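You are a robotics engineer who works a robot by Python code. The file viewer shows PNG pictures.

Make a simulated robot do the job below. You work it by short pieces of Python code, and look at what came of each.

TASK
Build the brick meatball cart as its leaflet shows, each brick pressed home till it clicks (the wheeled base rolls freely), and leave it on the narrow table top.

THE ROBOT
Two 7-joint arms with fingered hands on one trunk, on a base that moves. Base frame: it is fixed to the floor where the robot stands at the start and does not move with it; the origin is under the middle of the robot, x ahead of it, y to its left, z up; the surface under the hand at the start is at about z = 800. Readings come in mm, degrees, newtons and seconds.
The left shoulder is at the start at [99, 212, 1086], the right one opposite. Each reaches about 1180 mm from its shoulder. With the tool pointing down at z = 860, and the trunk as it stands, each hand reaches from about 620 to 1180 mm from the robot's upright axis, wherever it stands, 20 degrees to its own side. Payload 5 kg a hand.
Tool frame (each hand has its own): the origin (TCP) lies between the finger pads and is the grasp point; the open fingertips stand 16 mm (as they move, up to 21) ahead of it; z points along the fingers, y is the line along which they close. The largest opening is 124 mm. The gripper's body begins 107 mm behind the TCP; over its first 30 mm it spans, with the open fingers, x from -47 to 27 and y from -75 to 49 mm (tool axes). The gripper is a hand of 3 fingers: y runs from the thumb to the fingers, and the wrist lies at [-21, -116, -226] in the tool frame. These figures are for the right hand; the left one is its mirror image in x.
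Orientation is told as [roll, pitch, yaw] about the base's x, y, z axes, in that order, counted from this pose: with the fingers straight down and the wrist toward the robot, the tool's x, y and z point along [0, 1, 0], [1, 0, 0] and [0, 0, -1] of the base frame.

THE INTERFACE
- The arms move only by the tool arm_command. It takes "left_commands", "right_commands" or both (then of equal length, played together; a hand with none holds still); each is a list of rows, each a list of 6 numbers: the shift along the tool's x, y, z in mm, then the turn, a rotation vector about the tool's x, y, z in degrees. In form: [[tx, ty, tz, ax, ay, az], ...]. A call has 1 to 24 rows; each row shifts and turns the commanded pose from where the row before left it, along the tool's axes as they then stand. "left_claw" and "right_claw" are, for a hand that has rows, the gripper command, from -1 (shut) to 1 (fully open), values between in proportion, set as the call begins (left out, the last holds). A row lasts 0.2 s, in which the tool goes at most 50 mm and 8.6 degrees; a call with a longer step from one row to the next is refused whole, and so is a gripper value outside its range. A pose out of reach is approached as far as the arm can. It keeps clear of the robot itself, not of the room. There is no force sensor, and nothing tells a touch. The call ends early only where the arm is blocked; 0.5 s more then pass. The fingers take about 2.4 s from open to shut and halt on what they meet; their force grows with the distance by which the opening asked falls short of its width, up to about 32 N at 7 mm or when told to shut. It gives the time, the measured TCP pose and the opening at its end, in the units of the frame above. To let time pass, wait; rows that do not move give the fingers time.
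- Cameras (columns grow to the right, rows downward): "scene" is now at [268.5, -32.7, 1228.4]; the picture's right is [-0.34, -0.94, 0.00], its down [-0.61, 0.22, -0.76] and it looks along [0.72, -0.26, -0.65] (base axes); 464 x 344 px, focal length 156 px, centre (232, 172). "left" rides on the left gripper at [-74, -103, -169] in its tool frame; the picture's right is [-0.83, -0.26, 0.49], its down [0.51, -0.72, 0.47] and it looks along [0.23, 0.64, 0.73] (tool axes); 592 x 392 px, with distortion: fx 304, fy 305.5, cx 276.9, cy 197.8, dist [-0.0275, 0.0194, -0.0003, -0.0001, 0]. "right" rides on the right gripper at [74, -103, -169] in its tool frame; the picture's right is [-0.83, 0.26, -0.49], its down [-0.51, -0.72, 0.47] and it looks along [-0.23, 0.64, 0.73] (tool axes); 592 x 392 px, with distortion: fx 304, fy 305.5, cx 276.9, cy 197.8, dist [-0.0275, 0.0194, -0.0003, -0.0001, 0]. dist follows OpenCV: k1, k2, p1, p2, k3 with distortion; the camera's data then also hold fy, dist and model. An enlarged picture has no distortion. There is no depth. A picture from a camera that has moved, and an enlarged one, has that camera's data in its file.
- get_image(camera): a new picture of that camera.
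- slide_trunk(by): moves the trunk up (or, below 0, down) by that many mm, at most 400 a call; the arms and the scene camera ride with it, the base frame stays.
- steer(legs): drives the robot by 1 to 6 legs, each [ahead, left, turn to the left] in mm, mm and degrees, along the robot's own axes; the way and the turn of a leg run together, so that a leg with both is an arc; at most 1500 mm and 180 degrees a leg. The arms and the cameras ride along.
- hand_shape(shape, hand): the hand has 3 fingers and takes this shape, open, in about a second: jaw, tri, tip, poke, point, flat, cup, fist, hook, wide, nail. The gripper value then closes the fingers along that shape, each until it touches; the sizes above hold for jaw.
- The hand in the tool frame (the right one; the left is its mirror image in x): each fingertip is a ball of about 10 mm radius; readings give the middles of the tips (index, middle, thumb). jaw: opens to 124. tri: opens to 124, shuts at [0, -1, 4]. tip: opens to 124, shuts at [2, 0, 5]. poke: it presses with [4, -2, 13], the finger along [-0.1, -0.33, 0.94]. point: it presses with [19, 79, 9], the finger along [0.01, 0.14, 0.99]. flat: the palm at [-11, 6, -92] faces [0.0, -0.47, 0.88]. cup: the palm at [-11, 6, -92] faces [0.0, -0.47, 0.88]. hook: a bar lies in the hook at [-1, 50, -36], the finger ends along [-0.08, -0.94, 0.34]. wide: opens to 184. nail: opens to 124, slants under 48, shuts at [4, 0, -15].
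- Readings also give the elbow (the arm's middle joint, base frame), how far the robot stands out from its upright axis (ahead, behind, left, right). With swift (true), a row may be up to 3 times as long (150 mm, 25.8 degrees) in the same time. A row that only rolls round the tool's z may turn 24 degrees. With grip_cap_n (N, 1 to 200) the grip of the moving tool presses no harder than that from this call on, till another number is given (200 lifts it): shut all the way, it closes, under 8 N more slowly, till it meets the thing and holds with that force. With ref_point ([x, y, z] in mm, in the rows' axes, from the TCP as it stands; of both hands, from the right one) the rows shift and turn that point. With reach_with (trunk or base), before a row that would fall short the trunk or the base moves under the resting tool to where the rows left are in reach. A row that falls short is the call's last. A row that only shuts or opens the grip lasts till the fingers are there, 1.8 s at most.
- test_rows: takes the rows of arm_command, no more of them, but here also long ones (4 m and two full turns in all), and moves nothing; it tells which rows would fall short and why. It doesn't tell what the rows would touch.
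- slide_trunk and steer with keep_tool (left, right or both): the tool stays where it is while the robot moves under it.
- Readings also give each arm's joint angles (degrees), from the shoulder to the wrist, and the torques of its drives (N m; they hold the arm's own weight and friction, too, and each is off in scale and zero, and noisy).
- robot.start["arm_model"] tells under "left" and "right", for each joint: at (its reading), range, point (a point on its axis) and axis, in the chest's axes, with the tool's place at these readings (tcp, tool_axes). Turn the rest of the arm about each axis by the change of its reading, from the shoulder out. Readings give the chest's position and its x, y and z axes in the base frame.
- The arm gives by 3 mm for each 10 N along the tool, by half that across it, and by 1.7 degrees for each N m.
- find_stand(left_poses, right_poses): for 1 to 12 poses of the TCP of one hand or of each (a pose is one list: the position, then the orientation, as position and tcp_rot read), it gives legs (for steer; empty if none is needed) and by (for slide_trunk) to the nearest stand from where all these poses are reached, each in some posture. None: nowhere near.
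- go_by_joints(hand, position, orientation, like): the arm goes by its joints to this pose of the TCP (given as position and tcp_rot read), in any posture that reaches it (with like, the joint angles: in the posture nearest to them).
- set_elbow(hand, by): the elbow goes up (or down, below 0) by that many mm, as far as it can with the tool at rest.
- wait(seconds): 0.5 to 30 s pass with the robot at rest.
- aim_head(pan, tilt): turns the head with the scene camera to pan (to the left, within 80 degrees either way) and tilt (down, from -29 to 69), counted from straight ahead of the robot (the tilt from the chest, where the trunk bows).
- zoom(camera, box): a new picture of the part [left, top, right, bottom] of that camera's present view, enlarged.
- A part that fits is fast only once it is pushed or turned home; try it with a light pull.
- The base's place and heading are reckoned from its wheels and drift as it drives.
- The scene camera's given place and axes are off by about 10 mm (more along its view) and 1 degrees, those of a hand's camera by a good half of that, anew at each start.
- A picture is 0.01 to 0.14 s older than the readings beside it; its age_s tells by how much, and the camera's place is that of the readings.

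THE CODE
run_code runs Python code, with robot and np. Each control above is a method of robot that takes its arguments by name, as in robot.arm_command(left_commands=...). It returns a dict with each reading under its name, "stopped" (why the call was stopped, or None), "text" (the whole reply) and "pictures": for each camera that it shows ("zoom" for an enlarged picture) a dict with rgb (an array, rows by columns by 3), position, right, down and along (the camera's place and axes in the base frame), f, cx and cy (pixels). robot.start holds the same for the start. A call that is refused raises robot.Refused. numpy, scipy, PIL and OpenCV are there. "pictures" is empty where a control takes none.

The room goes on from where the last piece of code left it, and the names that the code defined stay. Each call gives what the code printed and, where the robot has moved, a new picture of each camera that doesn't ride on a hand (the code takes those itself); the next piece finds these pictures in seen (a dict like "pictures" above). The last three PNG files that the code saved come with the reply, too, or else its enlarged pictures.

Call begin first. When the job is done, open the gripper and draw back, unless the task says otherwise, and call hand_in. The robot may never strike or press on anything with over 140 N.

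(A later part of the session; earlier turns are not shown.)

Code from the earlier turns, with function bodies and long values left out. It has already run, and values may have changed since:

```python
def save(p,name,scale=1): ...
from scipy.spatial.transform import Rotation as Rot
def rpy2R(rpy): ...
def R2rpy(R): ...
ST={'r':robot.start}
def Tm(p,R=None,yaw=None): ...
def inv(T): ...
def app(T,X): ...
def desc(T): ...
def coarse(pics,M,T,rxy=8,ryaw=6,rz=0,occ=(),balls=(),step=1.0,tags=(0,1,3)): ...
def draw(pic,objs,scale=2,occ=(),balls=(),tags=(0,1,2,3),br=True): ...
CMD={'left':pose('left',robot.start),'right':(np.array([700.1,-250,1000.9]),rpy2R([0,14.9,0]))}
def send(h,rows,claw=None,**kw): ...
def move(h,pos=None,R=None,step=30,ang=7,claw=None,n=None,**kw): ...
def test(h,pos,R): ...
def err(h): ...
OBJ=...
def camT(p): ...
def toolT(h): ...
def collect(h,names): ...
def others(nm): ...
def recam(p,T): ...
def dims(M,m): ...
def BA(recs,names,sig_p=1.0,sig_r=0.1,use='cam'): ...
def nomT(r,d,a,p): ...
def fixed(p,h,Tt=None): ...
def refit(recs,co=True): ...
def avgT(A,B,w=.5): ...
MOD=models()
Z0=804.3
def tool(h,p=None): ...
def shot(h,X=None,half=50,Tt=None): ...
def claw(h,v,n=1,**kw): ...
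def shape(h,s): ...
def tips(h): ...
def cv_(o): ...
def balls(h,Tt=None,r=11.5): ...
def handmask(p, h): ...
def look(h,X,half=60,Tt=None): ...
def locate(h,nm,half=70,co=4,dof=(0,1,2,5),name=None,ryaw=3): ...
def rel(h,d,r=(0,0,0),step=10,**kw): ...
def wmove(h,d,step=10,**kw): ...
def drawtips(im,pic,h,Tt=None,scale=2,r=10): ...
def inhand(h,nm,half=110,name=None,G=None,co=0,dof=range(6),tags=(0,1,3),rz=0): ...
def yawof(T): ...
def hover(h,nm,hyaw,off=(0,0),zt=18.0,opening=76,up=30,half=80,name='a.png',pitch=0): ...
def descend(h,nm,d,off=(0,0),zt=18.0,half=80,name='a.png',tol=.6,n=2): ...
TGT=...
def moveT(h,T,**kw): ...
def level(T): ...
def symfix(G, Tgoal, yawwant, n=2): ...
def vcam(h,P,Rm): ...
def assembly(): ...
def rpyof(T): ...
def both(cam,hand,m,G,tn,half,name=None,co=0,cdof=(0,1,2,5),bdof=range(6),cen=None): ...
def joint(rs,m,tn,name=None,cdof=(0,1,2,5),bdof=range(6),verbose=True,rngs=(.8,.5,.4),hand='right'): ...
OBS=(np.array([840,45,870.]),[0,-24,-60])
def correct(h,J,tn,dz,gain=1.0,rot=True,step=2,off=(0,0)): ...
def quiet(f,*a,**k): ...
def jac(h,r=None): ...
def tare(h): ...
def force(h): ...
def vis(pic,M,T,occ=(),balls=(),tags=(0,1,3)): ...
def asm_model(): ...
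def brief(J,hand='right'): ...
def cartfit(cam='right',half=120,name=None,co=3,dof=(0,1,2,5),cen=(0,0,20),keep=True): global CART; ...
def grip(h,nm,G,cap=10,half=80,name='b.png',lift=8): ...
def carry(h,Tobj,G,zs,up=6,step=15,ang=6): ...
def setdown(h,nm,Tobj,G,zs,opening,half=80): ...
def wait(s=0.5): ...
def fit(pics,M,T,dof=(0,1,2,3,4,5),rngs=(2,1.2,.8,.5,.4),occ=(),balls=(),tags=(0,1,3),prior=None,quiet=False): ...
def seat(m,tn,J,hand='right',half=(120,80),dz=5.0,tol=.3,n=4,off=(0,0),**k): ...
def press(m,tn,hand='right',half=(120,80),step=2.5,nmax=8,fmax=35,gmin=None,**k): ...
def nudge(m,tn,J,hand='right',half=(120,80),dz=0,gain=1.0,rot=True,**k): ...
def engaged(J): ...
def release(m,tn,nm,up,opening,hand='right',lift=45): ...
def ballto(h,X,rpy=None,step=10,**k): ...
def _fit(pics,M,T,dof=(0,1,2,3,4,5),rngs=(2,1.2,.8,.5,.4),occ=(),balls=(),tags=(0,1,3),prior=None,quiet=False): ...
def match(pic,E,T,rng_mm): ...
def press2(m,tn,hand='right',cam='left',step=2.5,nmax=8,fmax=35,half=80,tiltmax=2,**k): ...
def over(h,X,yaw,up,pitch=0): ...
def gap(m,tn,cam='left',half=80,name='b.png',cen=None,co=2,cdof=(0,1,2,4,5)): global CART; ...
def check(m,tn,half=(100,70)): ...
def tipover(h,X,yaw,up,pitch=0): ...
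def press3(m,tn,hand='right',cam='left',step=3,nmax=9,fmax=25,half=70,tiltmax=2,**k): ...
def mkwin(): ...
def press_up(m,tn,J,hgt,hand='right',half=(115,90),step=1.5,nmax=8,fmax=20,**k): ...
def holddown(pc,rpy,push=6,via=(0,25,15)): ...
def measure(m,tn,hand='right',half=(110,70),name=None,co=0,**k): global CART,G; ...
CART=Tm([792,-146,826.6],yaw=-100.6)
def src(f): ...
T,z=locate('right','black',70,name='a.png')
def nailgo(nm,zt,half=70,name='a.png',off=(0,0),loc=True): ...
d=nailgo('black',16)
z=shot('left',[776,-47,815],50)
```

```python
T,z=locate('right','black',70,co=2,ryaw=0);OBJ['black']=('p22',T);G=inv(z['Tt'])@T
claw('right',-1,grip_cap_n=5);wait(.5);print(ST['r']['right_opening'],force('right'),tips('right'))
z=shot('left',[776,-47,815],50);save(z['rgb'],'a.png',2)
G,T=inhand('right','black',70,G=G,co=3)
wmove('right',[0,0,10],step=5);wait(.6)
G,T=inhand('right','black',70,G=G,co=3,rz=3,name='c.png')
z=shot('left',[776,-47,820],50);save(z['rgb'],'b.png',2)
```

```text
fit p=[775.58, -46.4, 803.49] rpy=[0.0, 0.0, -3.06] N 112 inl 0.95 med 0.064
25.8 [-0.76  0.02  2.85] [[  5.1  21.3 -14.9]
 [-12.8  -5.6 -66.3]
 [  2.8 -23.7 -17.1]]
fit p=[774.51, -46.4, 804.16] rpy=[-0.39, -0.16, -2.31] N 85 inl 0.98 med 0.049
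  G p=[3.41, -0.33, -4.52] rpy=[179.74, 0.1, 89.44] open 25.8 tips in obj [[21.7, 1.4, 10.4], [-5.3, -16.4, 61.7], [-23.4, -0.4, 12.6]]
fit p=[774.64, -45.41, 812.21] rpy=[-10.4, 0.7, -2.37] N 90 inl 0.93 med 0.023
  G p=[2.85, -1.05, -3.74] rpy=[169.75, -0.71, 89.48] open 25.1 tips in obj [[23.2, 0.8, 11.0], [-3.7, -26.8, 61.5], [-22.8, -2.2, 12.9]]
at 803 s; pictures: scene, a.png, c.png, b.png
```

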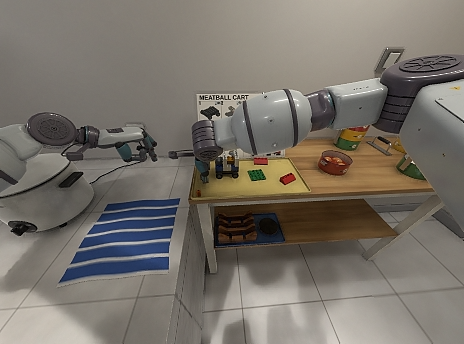

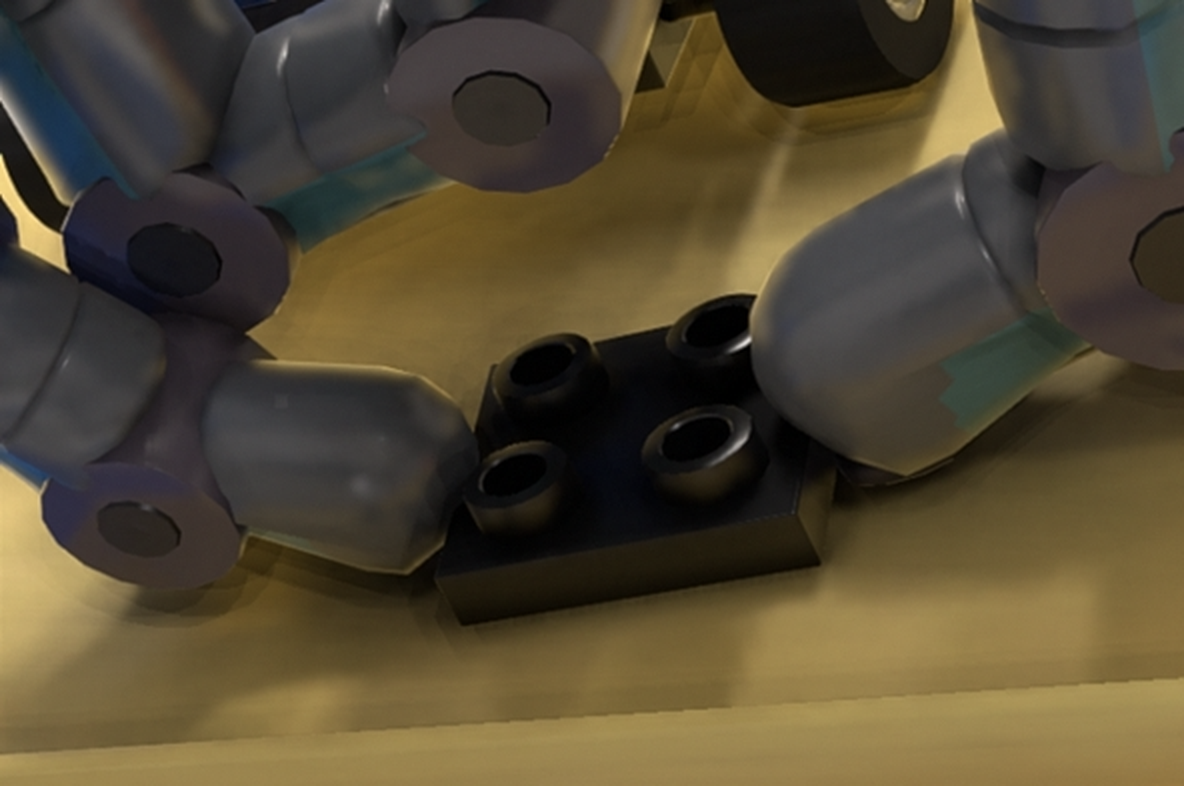

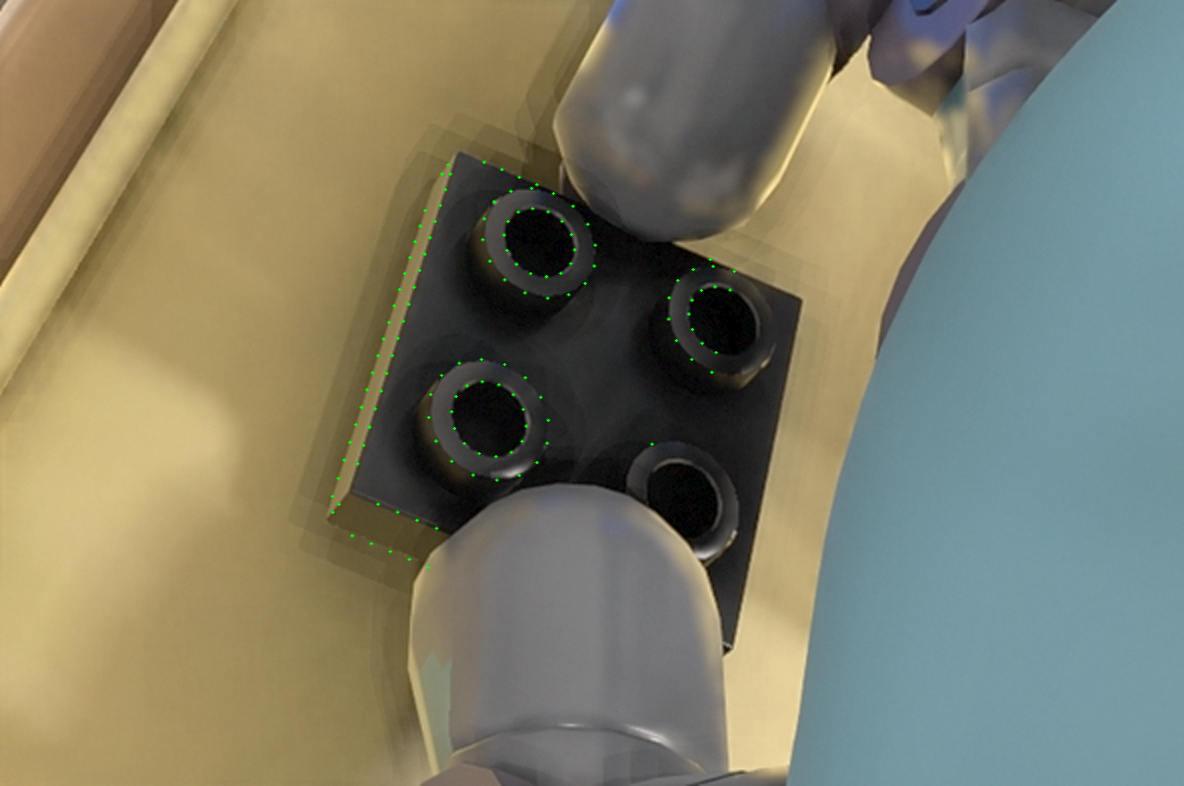

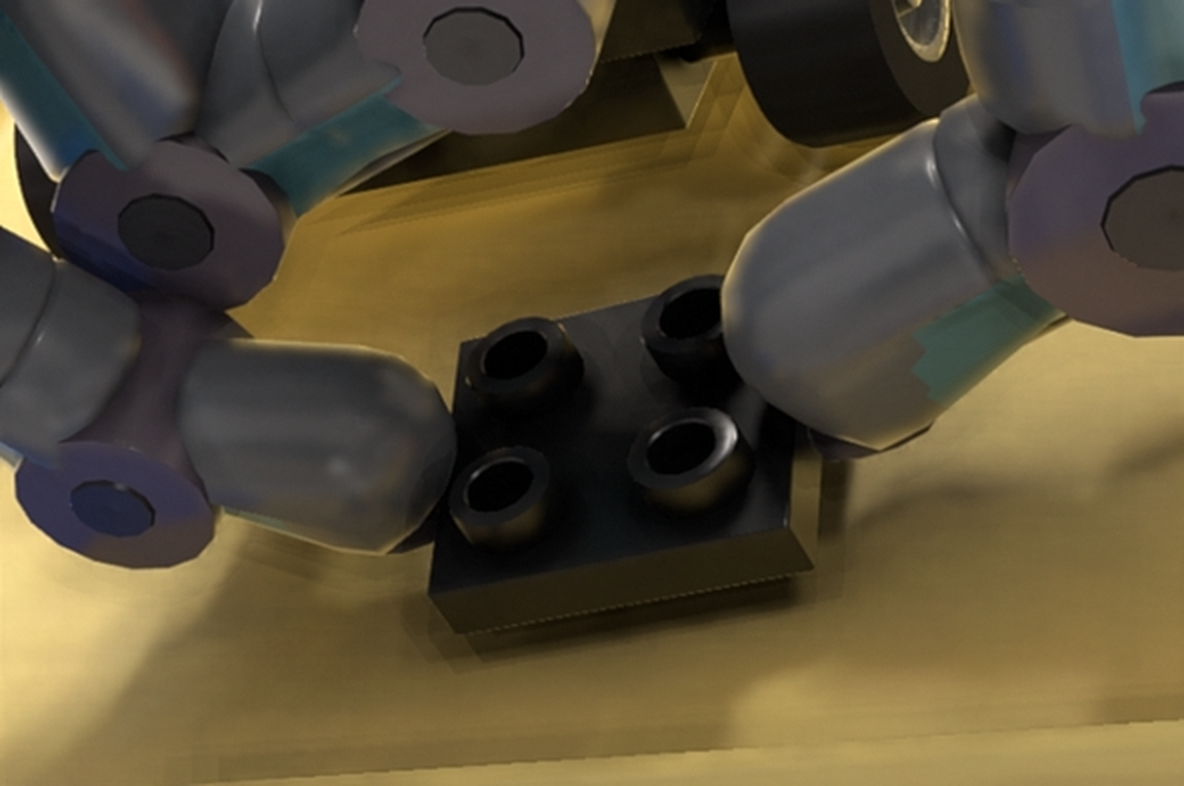

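```python
for i in range(3):
    wait(1.5);G,T=inhand('right','black',70,G=G,name='c.png')
```

```text
fit p=[774.68, -45.45, 812.04] rpy=[-10.51, 0.65, -2.34] N 90 inl 0.93 med 0.020
  G p=[2.82, -1.01, -3.68] rpy=[169.63, -0.65, 89.46] open 25.1 tips in obj [[23.1, 0.8, 11.0], [-3.7, -26.9, 61.5], [-22.8, -2.2, 13.0]]
fit p=[774.68, -45.45, 812.03] rpy=[-10.5, 0.64, -2.34] N 90 inl 0.93 med 0.020
  G p=[2.82, -1.0, -3.67] rpy=[169.65, -0.64, 89.45] open 25.1 tips in obj [[23.1, 0.8, 11.0], [-3.7, -26.9, 61.6], [-22.8, -2.2, 13.0]]
fit p=[774.66, -45.44, 812.06] rpy=[-10.51, 0.64, -2.34] N 90 inl 0.93 med 0.021
  G p=[2.83, -1.02, -3.71] rpy=[169.64, -0.64, 89.45] open 25.1 tips in obj [[23.1, 0.8, 11.0], [-3.7, -26.9, 61.5], [-22.8, -2.2, 13.0]]
at 807 s; pictures: scene, c.png
```

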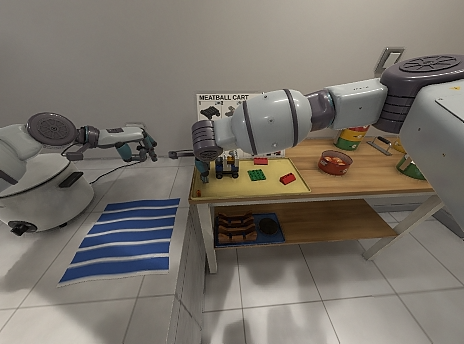

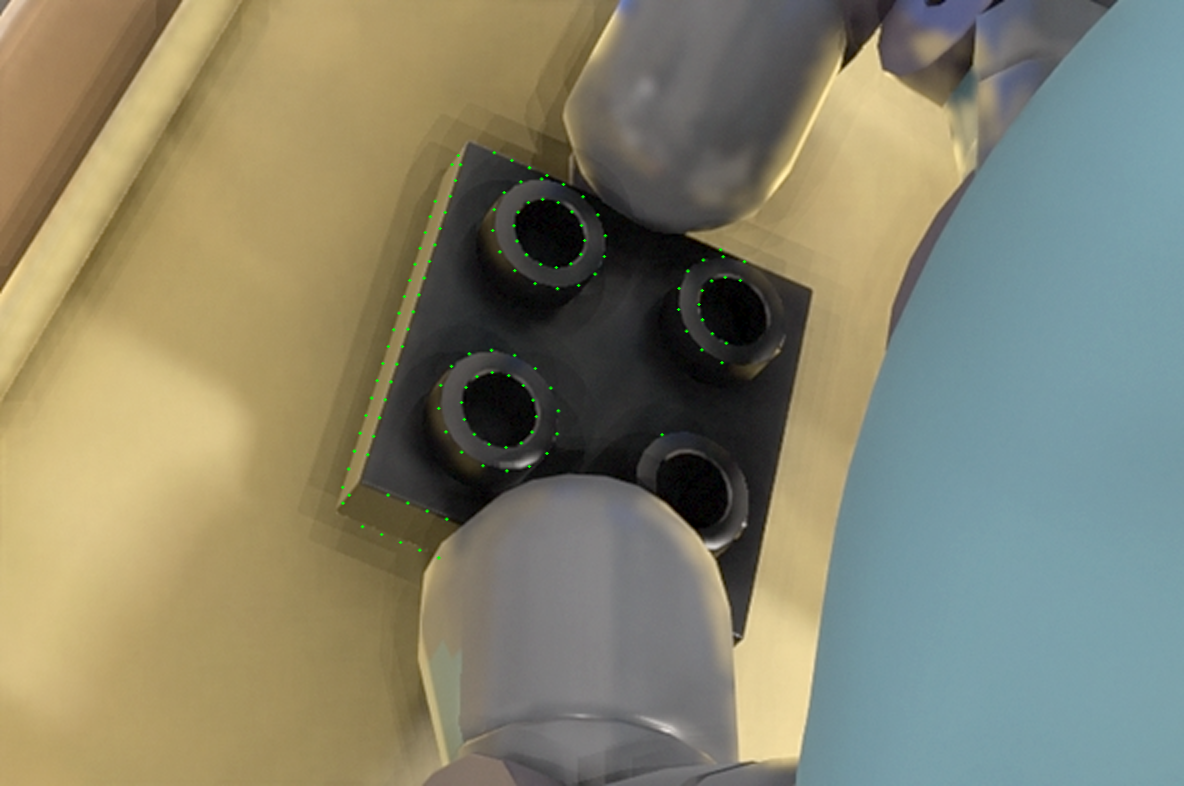

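```python
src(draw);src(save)
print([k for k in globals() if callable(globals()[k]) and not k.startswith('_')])
z=shot('left',[790,-55,835],70);save(z['rgb'],'b.png',2);ZL=z
print({k:v for k,v in z.items() if k not in('rgb',)})
```

```text
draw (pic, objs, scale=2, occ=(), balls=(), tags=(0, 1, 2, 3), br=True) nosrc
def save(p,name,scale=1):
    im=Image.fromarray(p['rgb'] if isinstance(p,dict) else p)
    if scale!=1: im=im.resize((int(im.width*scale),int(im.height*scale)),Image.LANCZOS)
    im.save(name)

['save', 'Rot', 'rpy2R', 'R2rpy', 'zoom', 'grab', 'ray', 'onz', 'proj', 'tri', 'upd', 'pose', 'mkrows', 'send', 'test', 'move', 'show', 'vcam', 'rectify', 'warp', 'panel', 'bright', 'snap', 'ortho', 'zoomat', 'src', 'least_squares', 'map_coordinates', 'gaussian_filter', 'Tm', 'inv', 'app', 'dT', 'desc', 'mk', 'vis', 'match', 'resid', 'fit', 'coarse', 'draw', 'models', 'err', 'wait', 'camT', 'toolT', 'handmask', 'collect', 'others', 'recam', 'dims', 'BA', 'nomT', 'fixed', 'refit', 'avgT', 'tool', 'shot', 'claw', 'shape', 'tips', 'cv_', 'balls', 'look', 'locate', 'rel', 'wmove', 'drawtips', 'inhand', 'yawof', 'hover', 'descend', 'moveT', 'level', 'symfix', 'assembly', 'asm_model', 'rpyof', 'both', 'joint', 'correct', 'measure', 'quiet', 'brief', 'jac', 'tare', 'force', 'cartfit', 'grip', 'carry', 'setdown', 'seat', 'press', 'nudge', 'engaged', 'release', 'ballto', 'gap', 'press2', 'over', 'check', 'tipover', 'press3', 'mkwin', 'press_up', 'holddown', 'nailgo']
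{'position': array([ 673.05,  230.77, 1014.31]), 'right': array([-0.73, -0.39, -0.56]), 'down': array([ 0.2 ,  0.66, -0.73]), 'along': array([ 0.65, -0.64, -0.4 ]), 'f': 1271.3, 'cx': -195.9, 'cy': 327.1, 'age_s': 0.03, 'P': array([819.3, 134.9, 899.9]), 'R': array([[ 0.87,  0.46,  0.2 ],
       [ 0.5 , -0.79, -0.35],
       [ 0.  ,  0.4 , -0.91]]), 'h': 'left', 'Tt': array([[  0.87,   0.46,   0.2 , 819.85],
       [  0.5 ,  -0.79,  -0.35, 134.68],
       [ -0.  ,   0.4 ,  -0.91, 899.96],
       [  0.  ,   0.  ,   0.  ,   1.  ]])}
at 807 s; pictures: b.png
```

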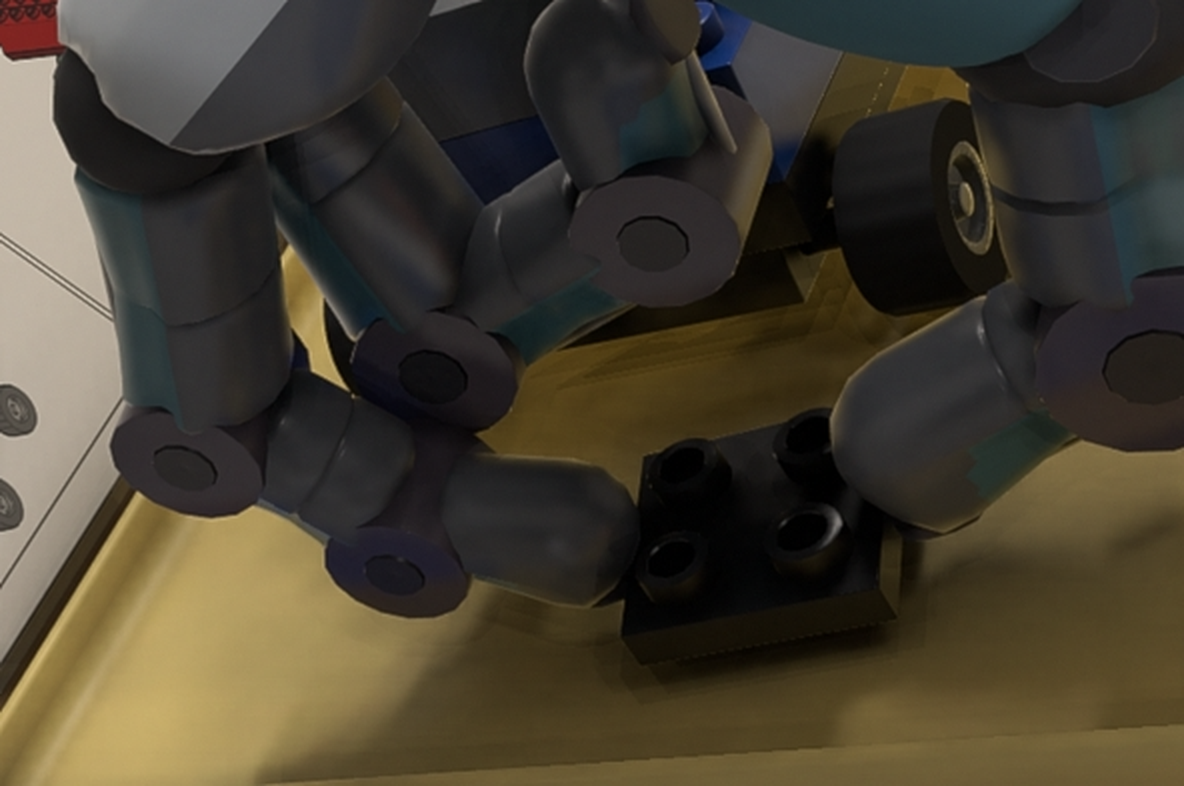

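```python
Tr=tool('right');Ti=inv(Tr)
def onplane(z,uv,x0):
    o=z['position'];d=z['along']+z['right']*(uv[0]-z['cx'])/z['f']+z['down']*(uv[1]-z['cy'])/z['f']
    o2=app(Ti,o);d2=Ti[:3,:3]@d;s=(x0-o2[0])/d2[0];return o2+s*d2
for nm,uv,xs in (('midDIP',(653,243),(-3,-1)),('midPIP',(433,377),(-3,-1)),('idxDIP',(395,573),(14,16)),('idxPIP',(185,468),(15,17)),('thumbIP',(1150,367),(14,17)),('midDIPlow',(660,305),(-3,)),('midPIPlow',(450,428),(-3,))):
    print(nm,[onplane(ZL,np.array(uv)/2,x).round(1).tolist() for x in xs])
print(tips('right'))
```

```text
midDIP [[-3.0, -2.6, -47.5], [-1.0, -3.4, -48.6]]
midPIP [[-3.0, 31.1, -36.9], [-1.0, 30.0, -38.2]]
idxDIP [[14.0, 40.6, -19.2], [16.0, 39.4, -20.6]]
idxPIP [[15.0, 59.2, -44.1], [17.0, 57.8, -45.3]]
thumbIP [[14.0, -51.1, -25.5], [17.0, -51.9, -27.6]]
midDIPlow [[-3.0, 0.0, -38.7]]
midPIPlow [[-3.0, 32.5, -28.5]]
[[  5.8  22.2 -14.1]
 [-12.6  -3.8 -69.1]
 [  2.8 -23.7 -17.1]]
at 807 s; pictures: none, as the robot has not moved
```

```python
print([k for k in TGT])
tn='black'
Tg=CART@TGT[tn];G=symfix(G,Tg,-10,4);print(desc(G),desc(Tg))
Th=Tg@inv(G);print(R2rpy(Th[:3,:3]))
Rh=rpy2R([5,R2rpy(Th[:3,:3])[1],R2rpy(Th[:3,:3])[2]])
ph=Tg[:3,3]-Rh@G[:3,3]
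print(ph,test('right',ph,Rh))
wmove('right',[0,0,905-CMD['right'][0][2]],step=8);wait(.4)
G,T=inhand('right','black',70,G=G)
move('right',np.r_[ph[:2]-err('right')[:2],905],Rh,step=10,ang=3)
move('left',*OBS,step=20)
move('right',ph+[0,0,12]-err('right')[:3],step=6);wait(.6)
J=quiet(measure,'p22',tn,'right',(100,70),'ab',co=2);brief(J)
```

```text
['white', 'blueF', 'blueR', 'yellow', 'winF', 'winR', 'grey', 'black', 'orange', 'green', 'redF', 'redR']
p=[2.83, -1.02, -3.71] rpy=[179.35, 10.36, 179.33] p=[798.11, -115.14, 874.7] rpy=[0.0, 0.0, -99.4]
[ 10.37  -0.53 -10.05]
[ 798.72 -117.78  870.77] ok
fit p=[773.64, -44.63, 910.71] rpy=[2.74, -11.71, -92.02] N 92 inl 0.96 med 0.015
  G p=[2.95, -1.7, -3.33] rpy=[-177.29, 11.51, 179.12] open 24.8 tips in obj [[1.0, 23.7, 10.9], [28.3, 0.6, 61.4], [1.6, -22.5, 13.6]]
D [ 0.73 -0.1  13.67] [ 3.5 -9.8  1.1] | G [ 3.5 -1.9 -4.4] | cart [ 792.2 -145.1  827.6] [  0.    0.  -99.6] | err [-2.3  2.6  3.9] open 25.1 F [-2. -3.  4.] [0.82, 0.41, 0.75, 0.3]
at 816 s; pictures: scene, a.png, b.png
```

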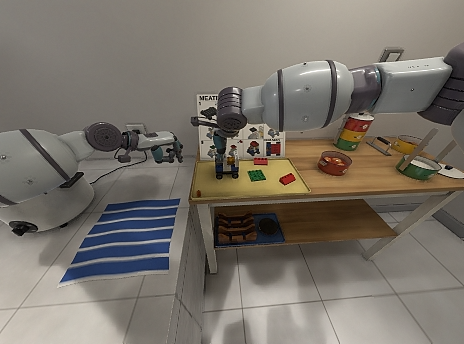

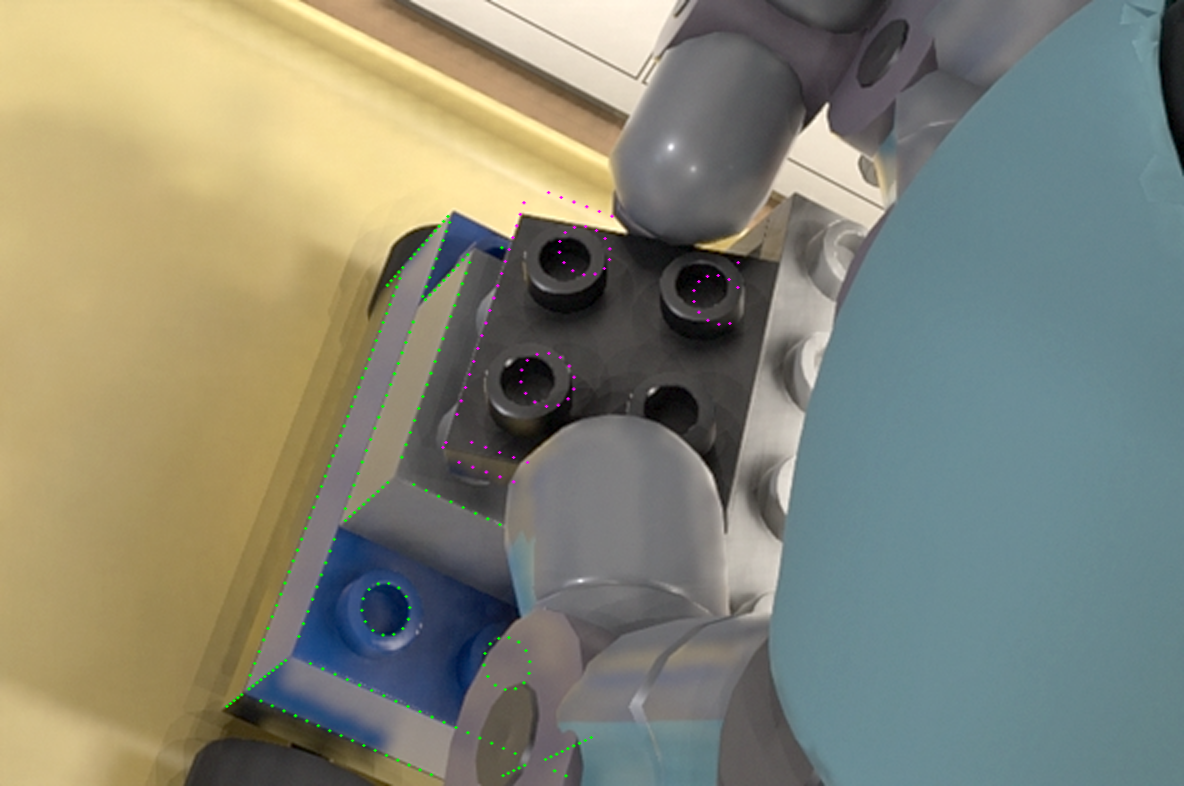

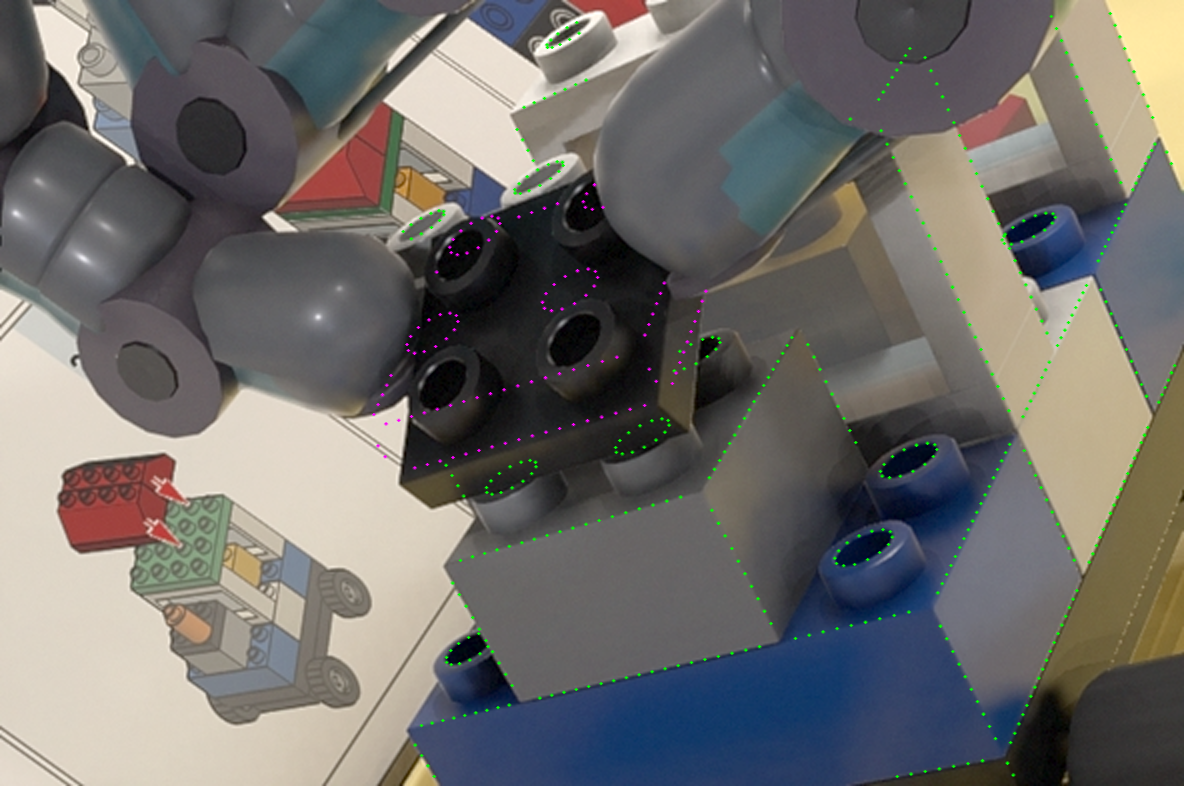

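```python
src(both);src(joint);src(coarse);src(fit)
def refind(h,m,T0,half,axis,angs,cam=None,name=None,occ=()):
    cam=cam or h;M=MOD[m];z=look(cam,app(T0,[0,0,M['h']*.7]),half);b=balls('left')+balls('right');res=[]
    for a in angs:
        r=np.zeros(3);r[axis]=a
        T=T0@Tm([0,0,M['h']*.7])@Tm([0,0,0],Rot.from_rotvec(np.radians(r)).as_matrix())@Tm([0,0,-M['h']*.7])
        T=coarse(z,M,T,rxy=3,ryaw=3,rz=2,balls=b,occ=occ);T,inf=fit(z,M,T,balls=b,occ=occ,quiet=True);res.append((inf['inl'],T,a))
    s,T,a=max(res,key=lambda r:r[0]);print('best',a,round(s,2),desc(T))
    if name: save(draw(z,[(M,T)],balls=b,occ=occ),name)
    return T,z
T,z=refind('right','p22',J['Tb'],70,1,(-8,-14,-20,-26),name='a.png');print(desc(inv(CART@TGT[tn])@T));Gn=inv(z['Tt'])@T
T2,z=refind('right','p22',T,60,1,(0,),cam='left',name='b.png');print(desc(inv(CART@TGT[tn])@T2))
print(app(inv(Gn),tips('right')))
```

```text
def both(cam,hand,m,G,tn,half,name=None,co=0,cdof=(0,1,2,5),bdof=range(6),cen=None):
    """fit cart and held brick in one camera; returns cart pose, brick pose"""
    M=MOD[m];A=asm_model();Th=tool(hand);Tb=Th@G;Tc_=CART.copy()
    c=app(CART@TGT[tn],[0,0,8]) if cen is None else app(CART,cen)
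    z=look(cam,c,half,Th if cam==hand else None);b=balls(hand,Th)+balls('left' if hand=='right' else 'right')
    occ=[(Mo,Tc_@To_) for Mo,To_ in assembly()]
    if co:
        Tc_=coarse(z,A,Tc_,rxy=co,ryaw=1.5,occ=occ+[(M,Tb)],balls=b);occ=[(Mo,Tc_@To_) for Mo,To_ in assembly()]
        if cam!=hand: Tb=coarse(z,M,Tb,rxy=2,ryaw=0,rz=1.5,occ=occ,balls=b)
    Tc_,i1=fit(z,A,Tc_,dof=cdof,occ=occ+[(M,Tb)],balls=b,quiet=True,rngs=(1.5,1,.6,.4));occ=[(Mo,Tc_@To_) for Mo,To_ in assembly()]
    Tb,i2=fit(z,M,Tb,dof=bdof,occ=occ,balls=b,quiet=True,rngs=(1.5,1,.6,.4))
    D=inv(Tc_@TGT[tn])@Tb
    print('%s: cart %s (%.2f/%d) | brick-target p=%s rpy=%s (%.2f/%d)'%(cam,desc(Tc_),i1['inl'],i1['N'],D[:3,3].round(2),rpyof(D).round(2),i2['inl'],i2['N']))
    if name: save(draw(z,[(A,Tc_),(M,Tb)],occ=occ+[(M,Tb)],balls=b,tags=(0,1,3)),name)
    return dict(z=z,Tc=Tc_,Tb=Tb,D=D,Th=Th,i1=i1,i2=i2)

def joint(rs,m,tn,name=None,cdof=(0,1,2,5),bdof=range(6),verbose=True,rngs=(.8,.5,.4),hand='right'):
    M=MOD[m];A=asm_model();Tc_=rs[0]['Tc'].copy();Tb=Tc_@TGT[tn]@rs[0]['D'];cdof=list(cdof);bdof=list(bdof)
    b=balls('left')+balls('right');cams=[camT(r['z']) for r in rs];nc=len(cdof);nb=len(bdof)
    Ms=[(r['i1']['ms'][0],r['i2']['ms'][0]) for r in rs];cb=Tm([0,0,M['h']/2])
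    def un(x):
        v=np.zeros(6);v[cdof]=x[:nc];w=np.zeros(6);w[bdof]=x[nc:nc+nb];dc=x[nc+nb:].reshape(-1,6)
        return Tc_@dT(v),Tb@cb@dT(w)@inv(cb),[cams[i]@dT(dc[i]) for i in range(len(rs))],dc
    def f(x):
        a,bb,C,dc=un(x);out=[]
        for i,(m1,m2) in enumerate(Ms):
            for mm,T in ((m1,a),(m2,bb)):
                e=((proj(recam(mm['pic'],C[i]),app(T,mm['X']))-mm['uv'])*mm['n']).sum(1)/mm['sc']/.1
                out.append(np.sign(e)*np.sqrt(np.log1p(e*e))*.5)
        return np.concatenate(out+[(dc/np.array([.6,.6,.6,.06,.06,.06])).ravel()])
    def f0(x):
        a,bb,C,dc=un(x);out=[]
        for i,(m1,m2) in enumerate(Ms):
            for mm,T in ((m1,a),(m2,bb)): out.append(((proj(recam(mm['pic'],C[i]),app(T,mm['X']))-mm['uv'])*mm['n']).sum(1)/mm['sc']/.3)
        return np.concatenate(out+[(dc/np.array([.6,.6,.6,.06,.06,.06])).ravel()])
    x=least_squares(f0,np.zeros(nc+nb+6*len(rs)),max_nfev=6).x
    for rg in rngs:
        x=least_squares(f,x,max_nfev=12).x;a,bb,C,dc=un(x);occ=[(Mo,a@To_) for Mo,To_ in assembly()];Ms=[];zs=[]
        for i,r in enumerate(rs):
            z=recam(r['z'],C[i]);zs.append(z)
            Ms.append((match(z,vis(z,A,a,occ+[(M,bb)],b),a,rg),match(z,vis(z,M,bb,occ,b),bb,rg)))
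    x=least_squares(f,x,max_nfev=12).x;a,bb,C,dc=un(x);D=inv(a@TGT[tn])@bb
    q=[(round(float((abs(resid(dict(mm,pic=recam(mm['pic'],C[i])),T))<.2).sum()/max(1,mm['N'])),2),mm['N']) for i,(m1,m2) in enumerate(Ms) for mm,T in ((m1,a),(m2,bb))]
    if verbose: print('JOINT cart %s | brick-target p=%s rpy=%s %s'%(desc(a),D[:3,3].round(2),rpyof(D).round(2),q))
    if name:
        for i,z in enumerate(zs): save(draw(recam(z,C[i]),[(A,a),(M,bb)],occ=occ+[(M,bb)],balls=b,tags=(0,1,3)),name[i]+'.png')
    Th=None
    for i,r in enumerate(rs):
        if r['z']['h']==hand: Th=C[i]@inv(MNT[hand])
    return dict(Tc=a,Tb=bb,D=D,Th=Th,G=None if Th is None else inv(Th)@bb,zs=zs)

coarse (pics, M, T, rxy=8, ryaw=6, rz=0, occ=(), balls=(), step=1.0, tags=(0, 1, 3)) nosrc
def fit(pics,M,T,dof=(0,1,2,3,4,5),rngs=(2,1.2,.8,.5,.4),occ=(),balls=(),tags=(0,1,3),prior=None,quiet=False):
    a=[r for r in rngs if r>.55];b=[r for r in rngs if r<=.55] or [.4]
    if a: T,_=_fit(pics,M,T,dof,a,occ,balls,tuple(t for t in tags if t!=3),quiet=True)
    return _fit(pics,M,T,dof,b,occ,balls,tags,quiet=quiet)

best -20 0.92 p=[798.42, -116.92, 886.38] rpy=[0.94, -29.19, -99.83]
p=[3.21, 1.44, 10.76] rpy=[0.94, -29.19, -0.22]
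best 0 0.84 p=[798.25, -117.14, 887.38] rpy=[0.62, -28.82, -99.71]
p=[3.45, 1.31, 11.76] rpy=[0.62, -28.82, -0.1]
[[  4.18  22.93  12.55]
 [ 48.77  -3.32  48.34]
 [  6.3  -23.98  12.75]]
at 816 s; pictures: a.png, b.png
```

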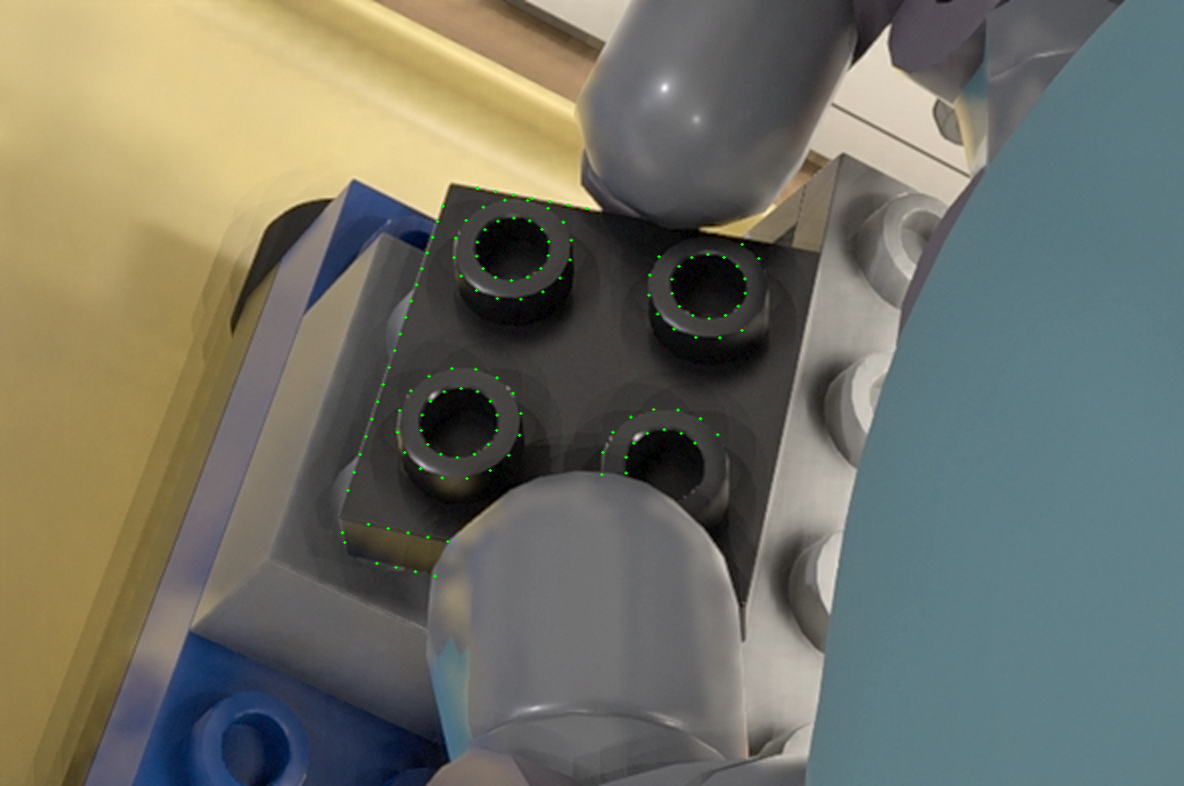

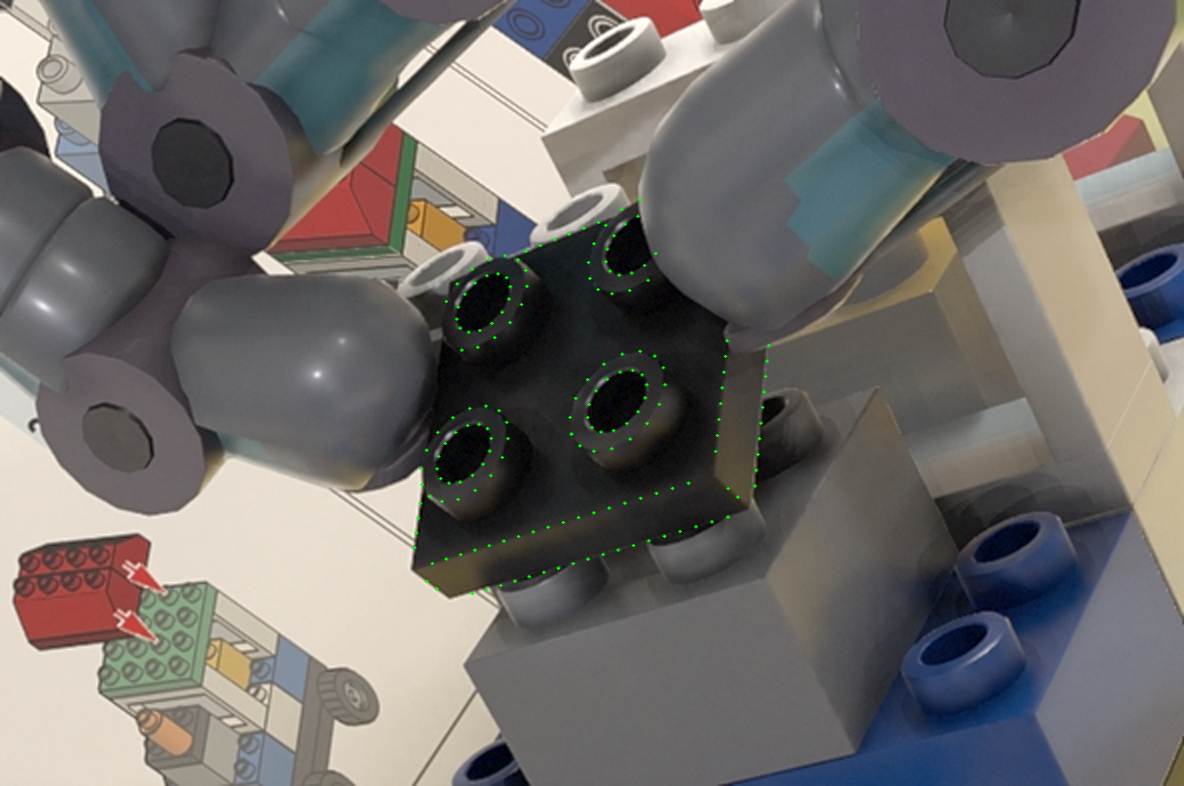

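```python
G=Gn
def cmove(h,d,step=1): 
    wmove(h,level(CART)[:3,:3]@np.array(d,float),step=step);wait(.5)
def track(m,tn,half=(80,60),angs=(0,),axis=1):
    global G
    T,z=refind('right',m,tool('right')@G,half[0],axis,angs);G=inv(z['Tt'])@T
    J=quiet(measure,m,tn,'right',(100,half[1]),'ab');brief(J);print('  tips',app(inv(G),tips('right'))[[0,2]].round(1).tolist());return J
cmove('right',[0,0,1]);cmove('right',[-3.5,-1.3,0]);tare('right')
J=track('p22',tn,angs=(0,5))
```

```text
best 5 0.9 p=[797.81, -113.2, 887.92] rpy=[0.11, -27.98, -99.26]
D [-0.07  0.29 11.74] [  0.7 -28.9  -0. ] | G [ 0.8 -0.4 -1.8] | cart [ 792.6 -145.4  827.4] [  0.    0.  -99.6] | err [-1.   1.3  3.1] open 25.1 F [-0. -0. -0.] [0.81, 0.68, 0.77, 0.96]
  tips [[4.1, 22.9, 12.7], [6.1, -24.0, 12.8]]
at 818 s; pictures: scene, a.png, b.png
```

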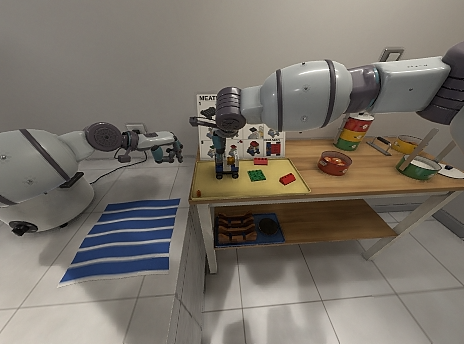

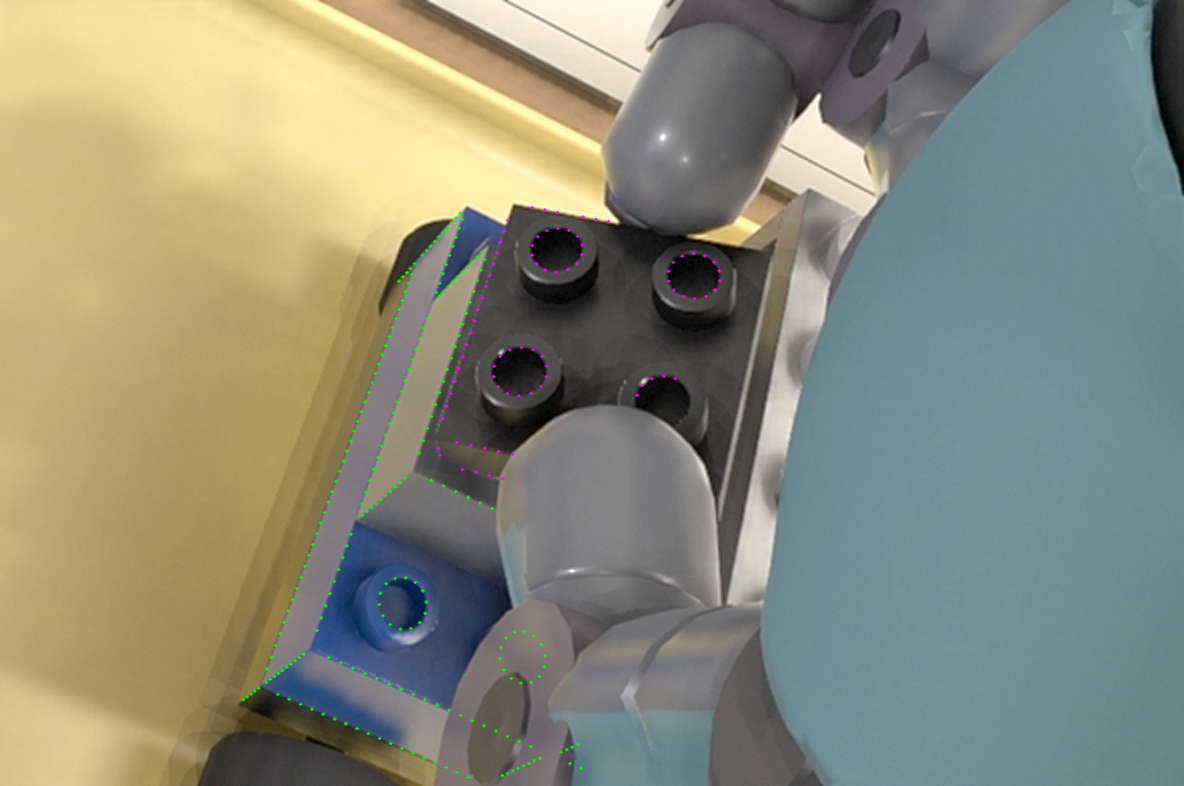

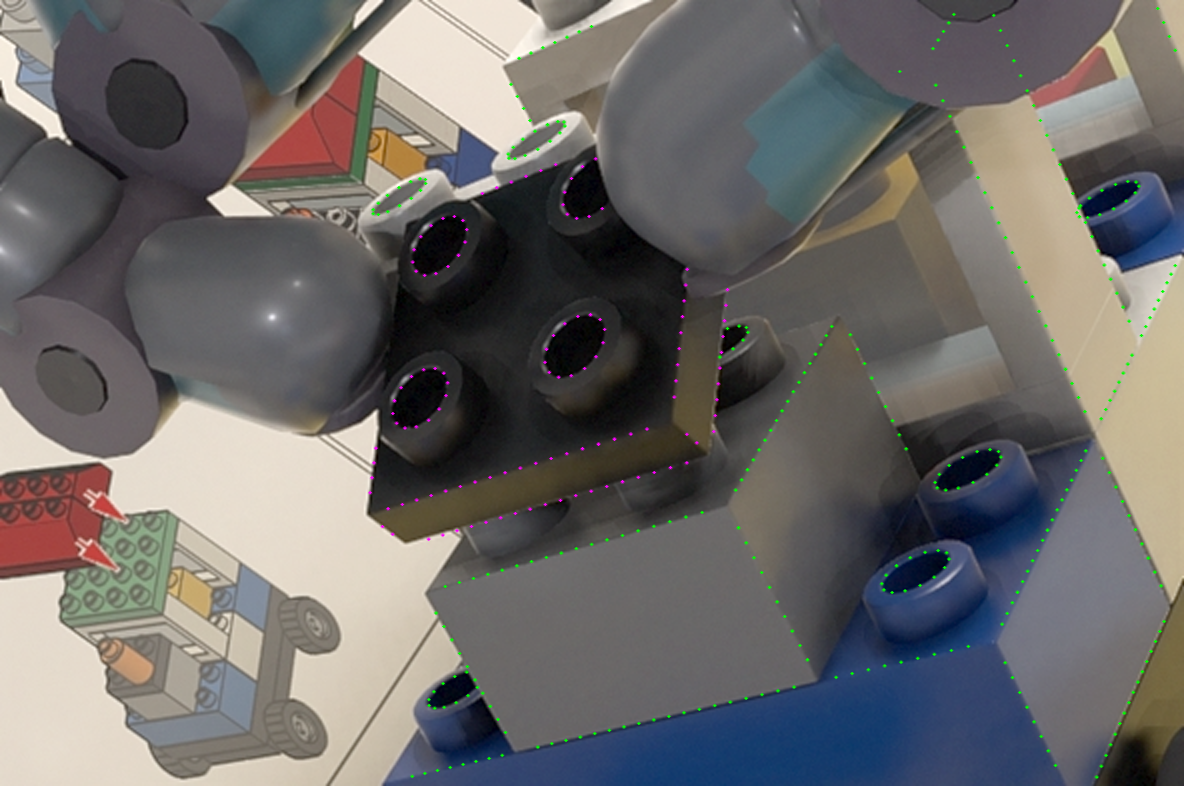

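```python
for i in range(3):
    cmove('right',[0,0,-2]);J=track('p22',tn,angs=(0,4,8))
    if min(J['q'])<.4 or force('right')[2]>5: break
```

```text
best 8 0.95 p=[797.48, -114.31, 883.7] rpy=[0.86, -28.75, -99.95]
D [0.94 1.42 8.8 ] [  0.7 -29.1  -0.4] | G [0.2 0.9 0.2] | cart [ 791.9 -145.9  826.4] [  0.    0.  -99.7] | err [-2.6  1.5  1.5] open 25.1 F [ 0. -1. -0.] [0.33, 0.95, 0.79, 0.91]
  tips [[4.6, 21.6, 14.7], [6.9, -25.3, 14.6]]
at 820 s; pictures: scene, a.png, b.png
```

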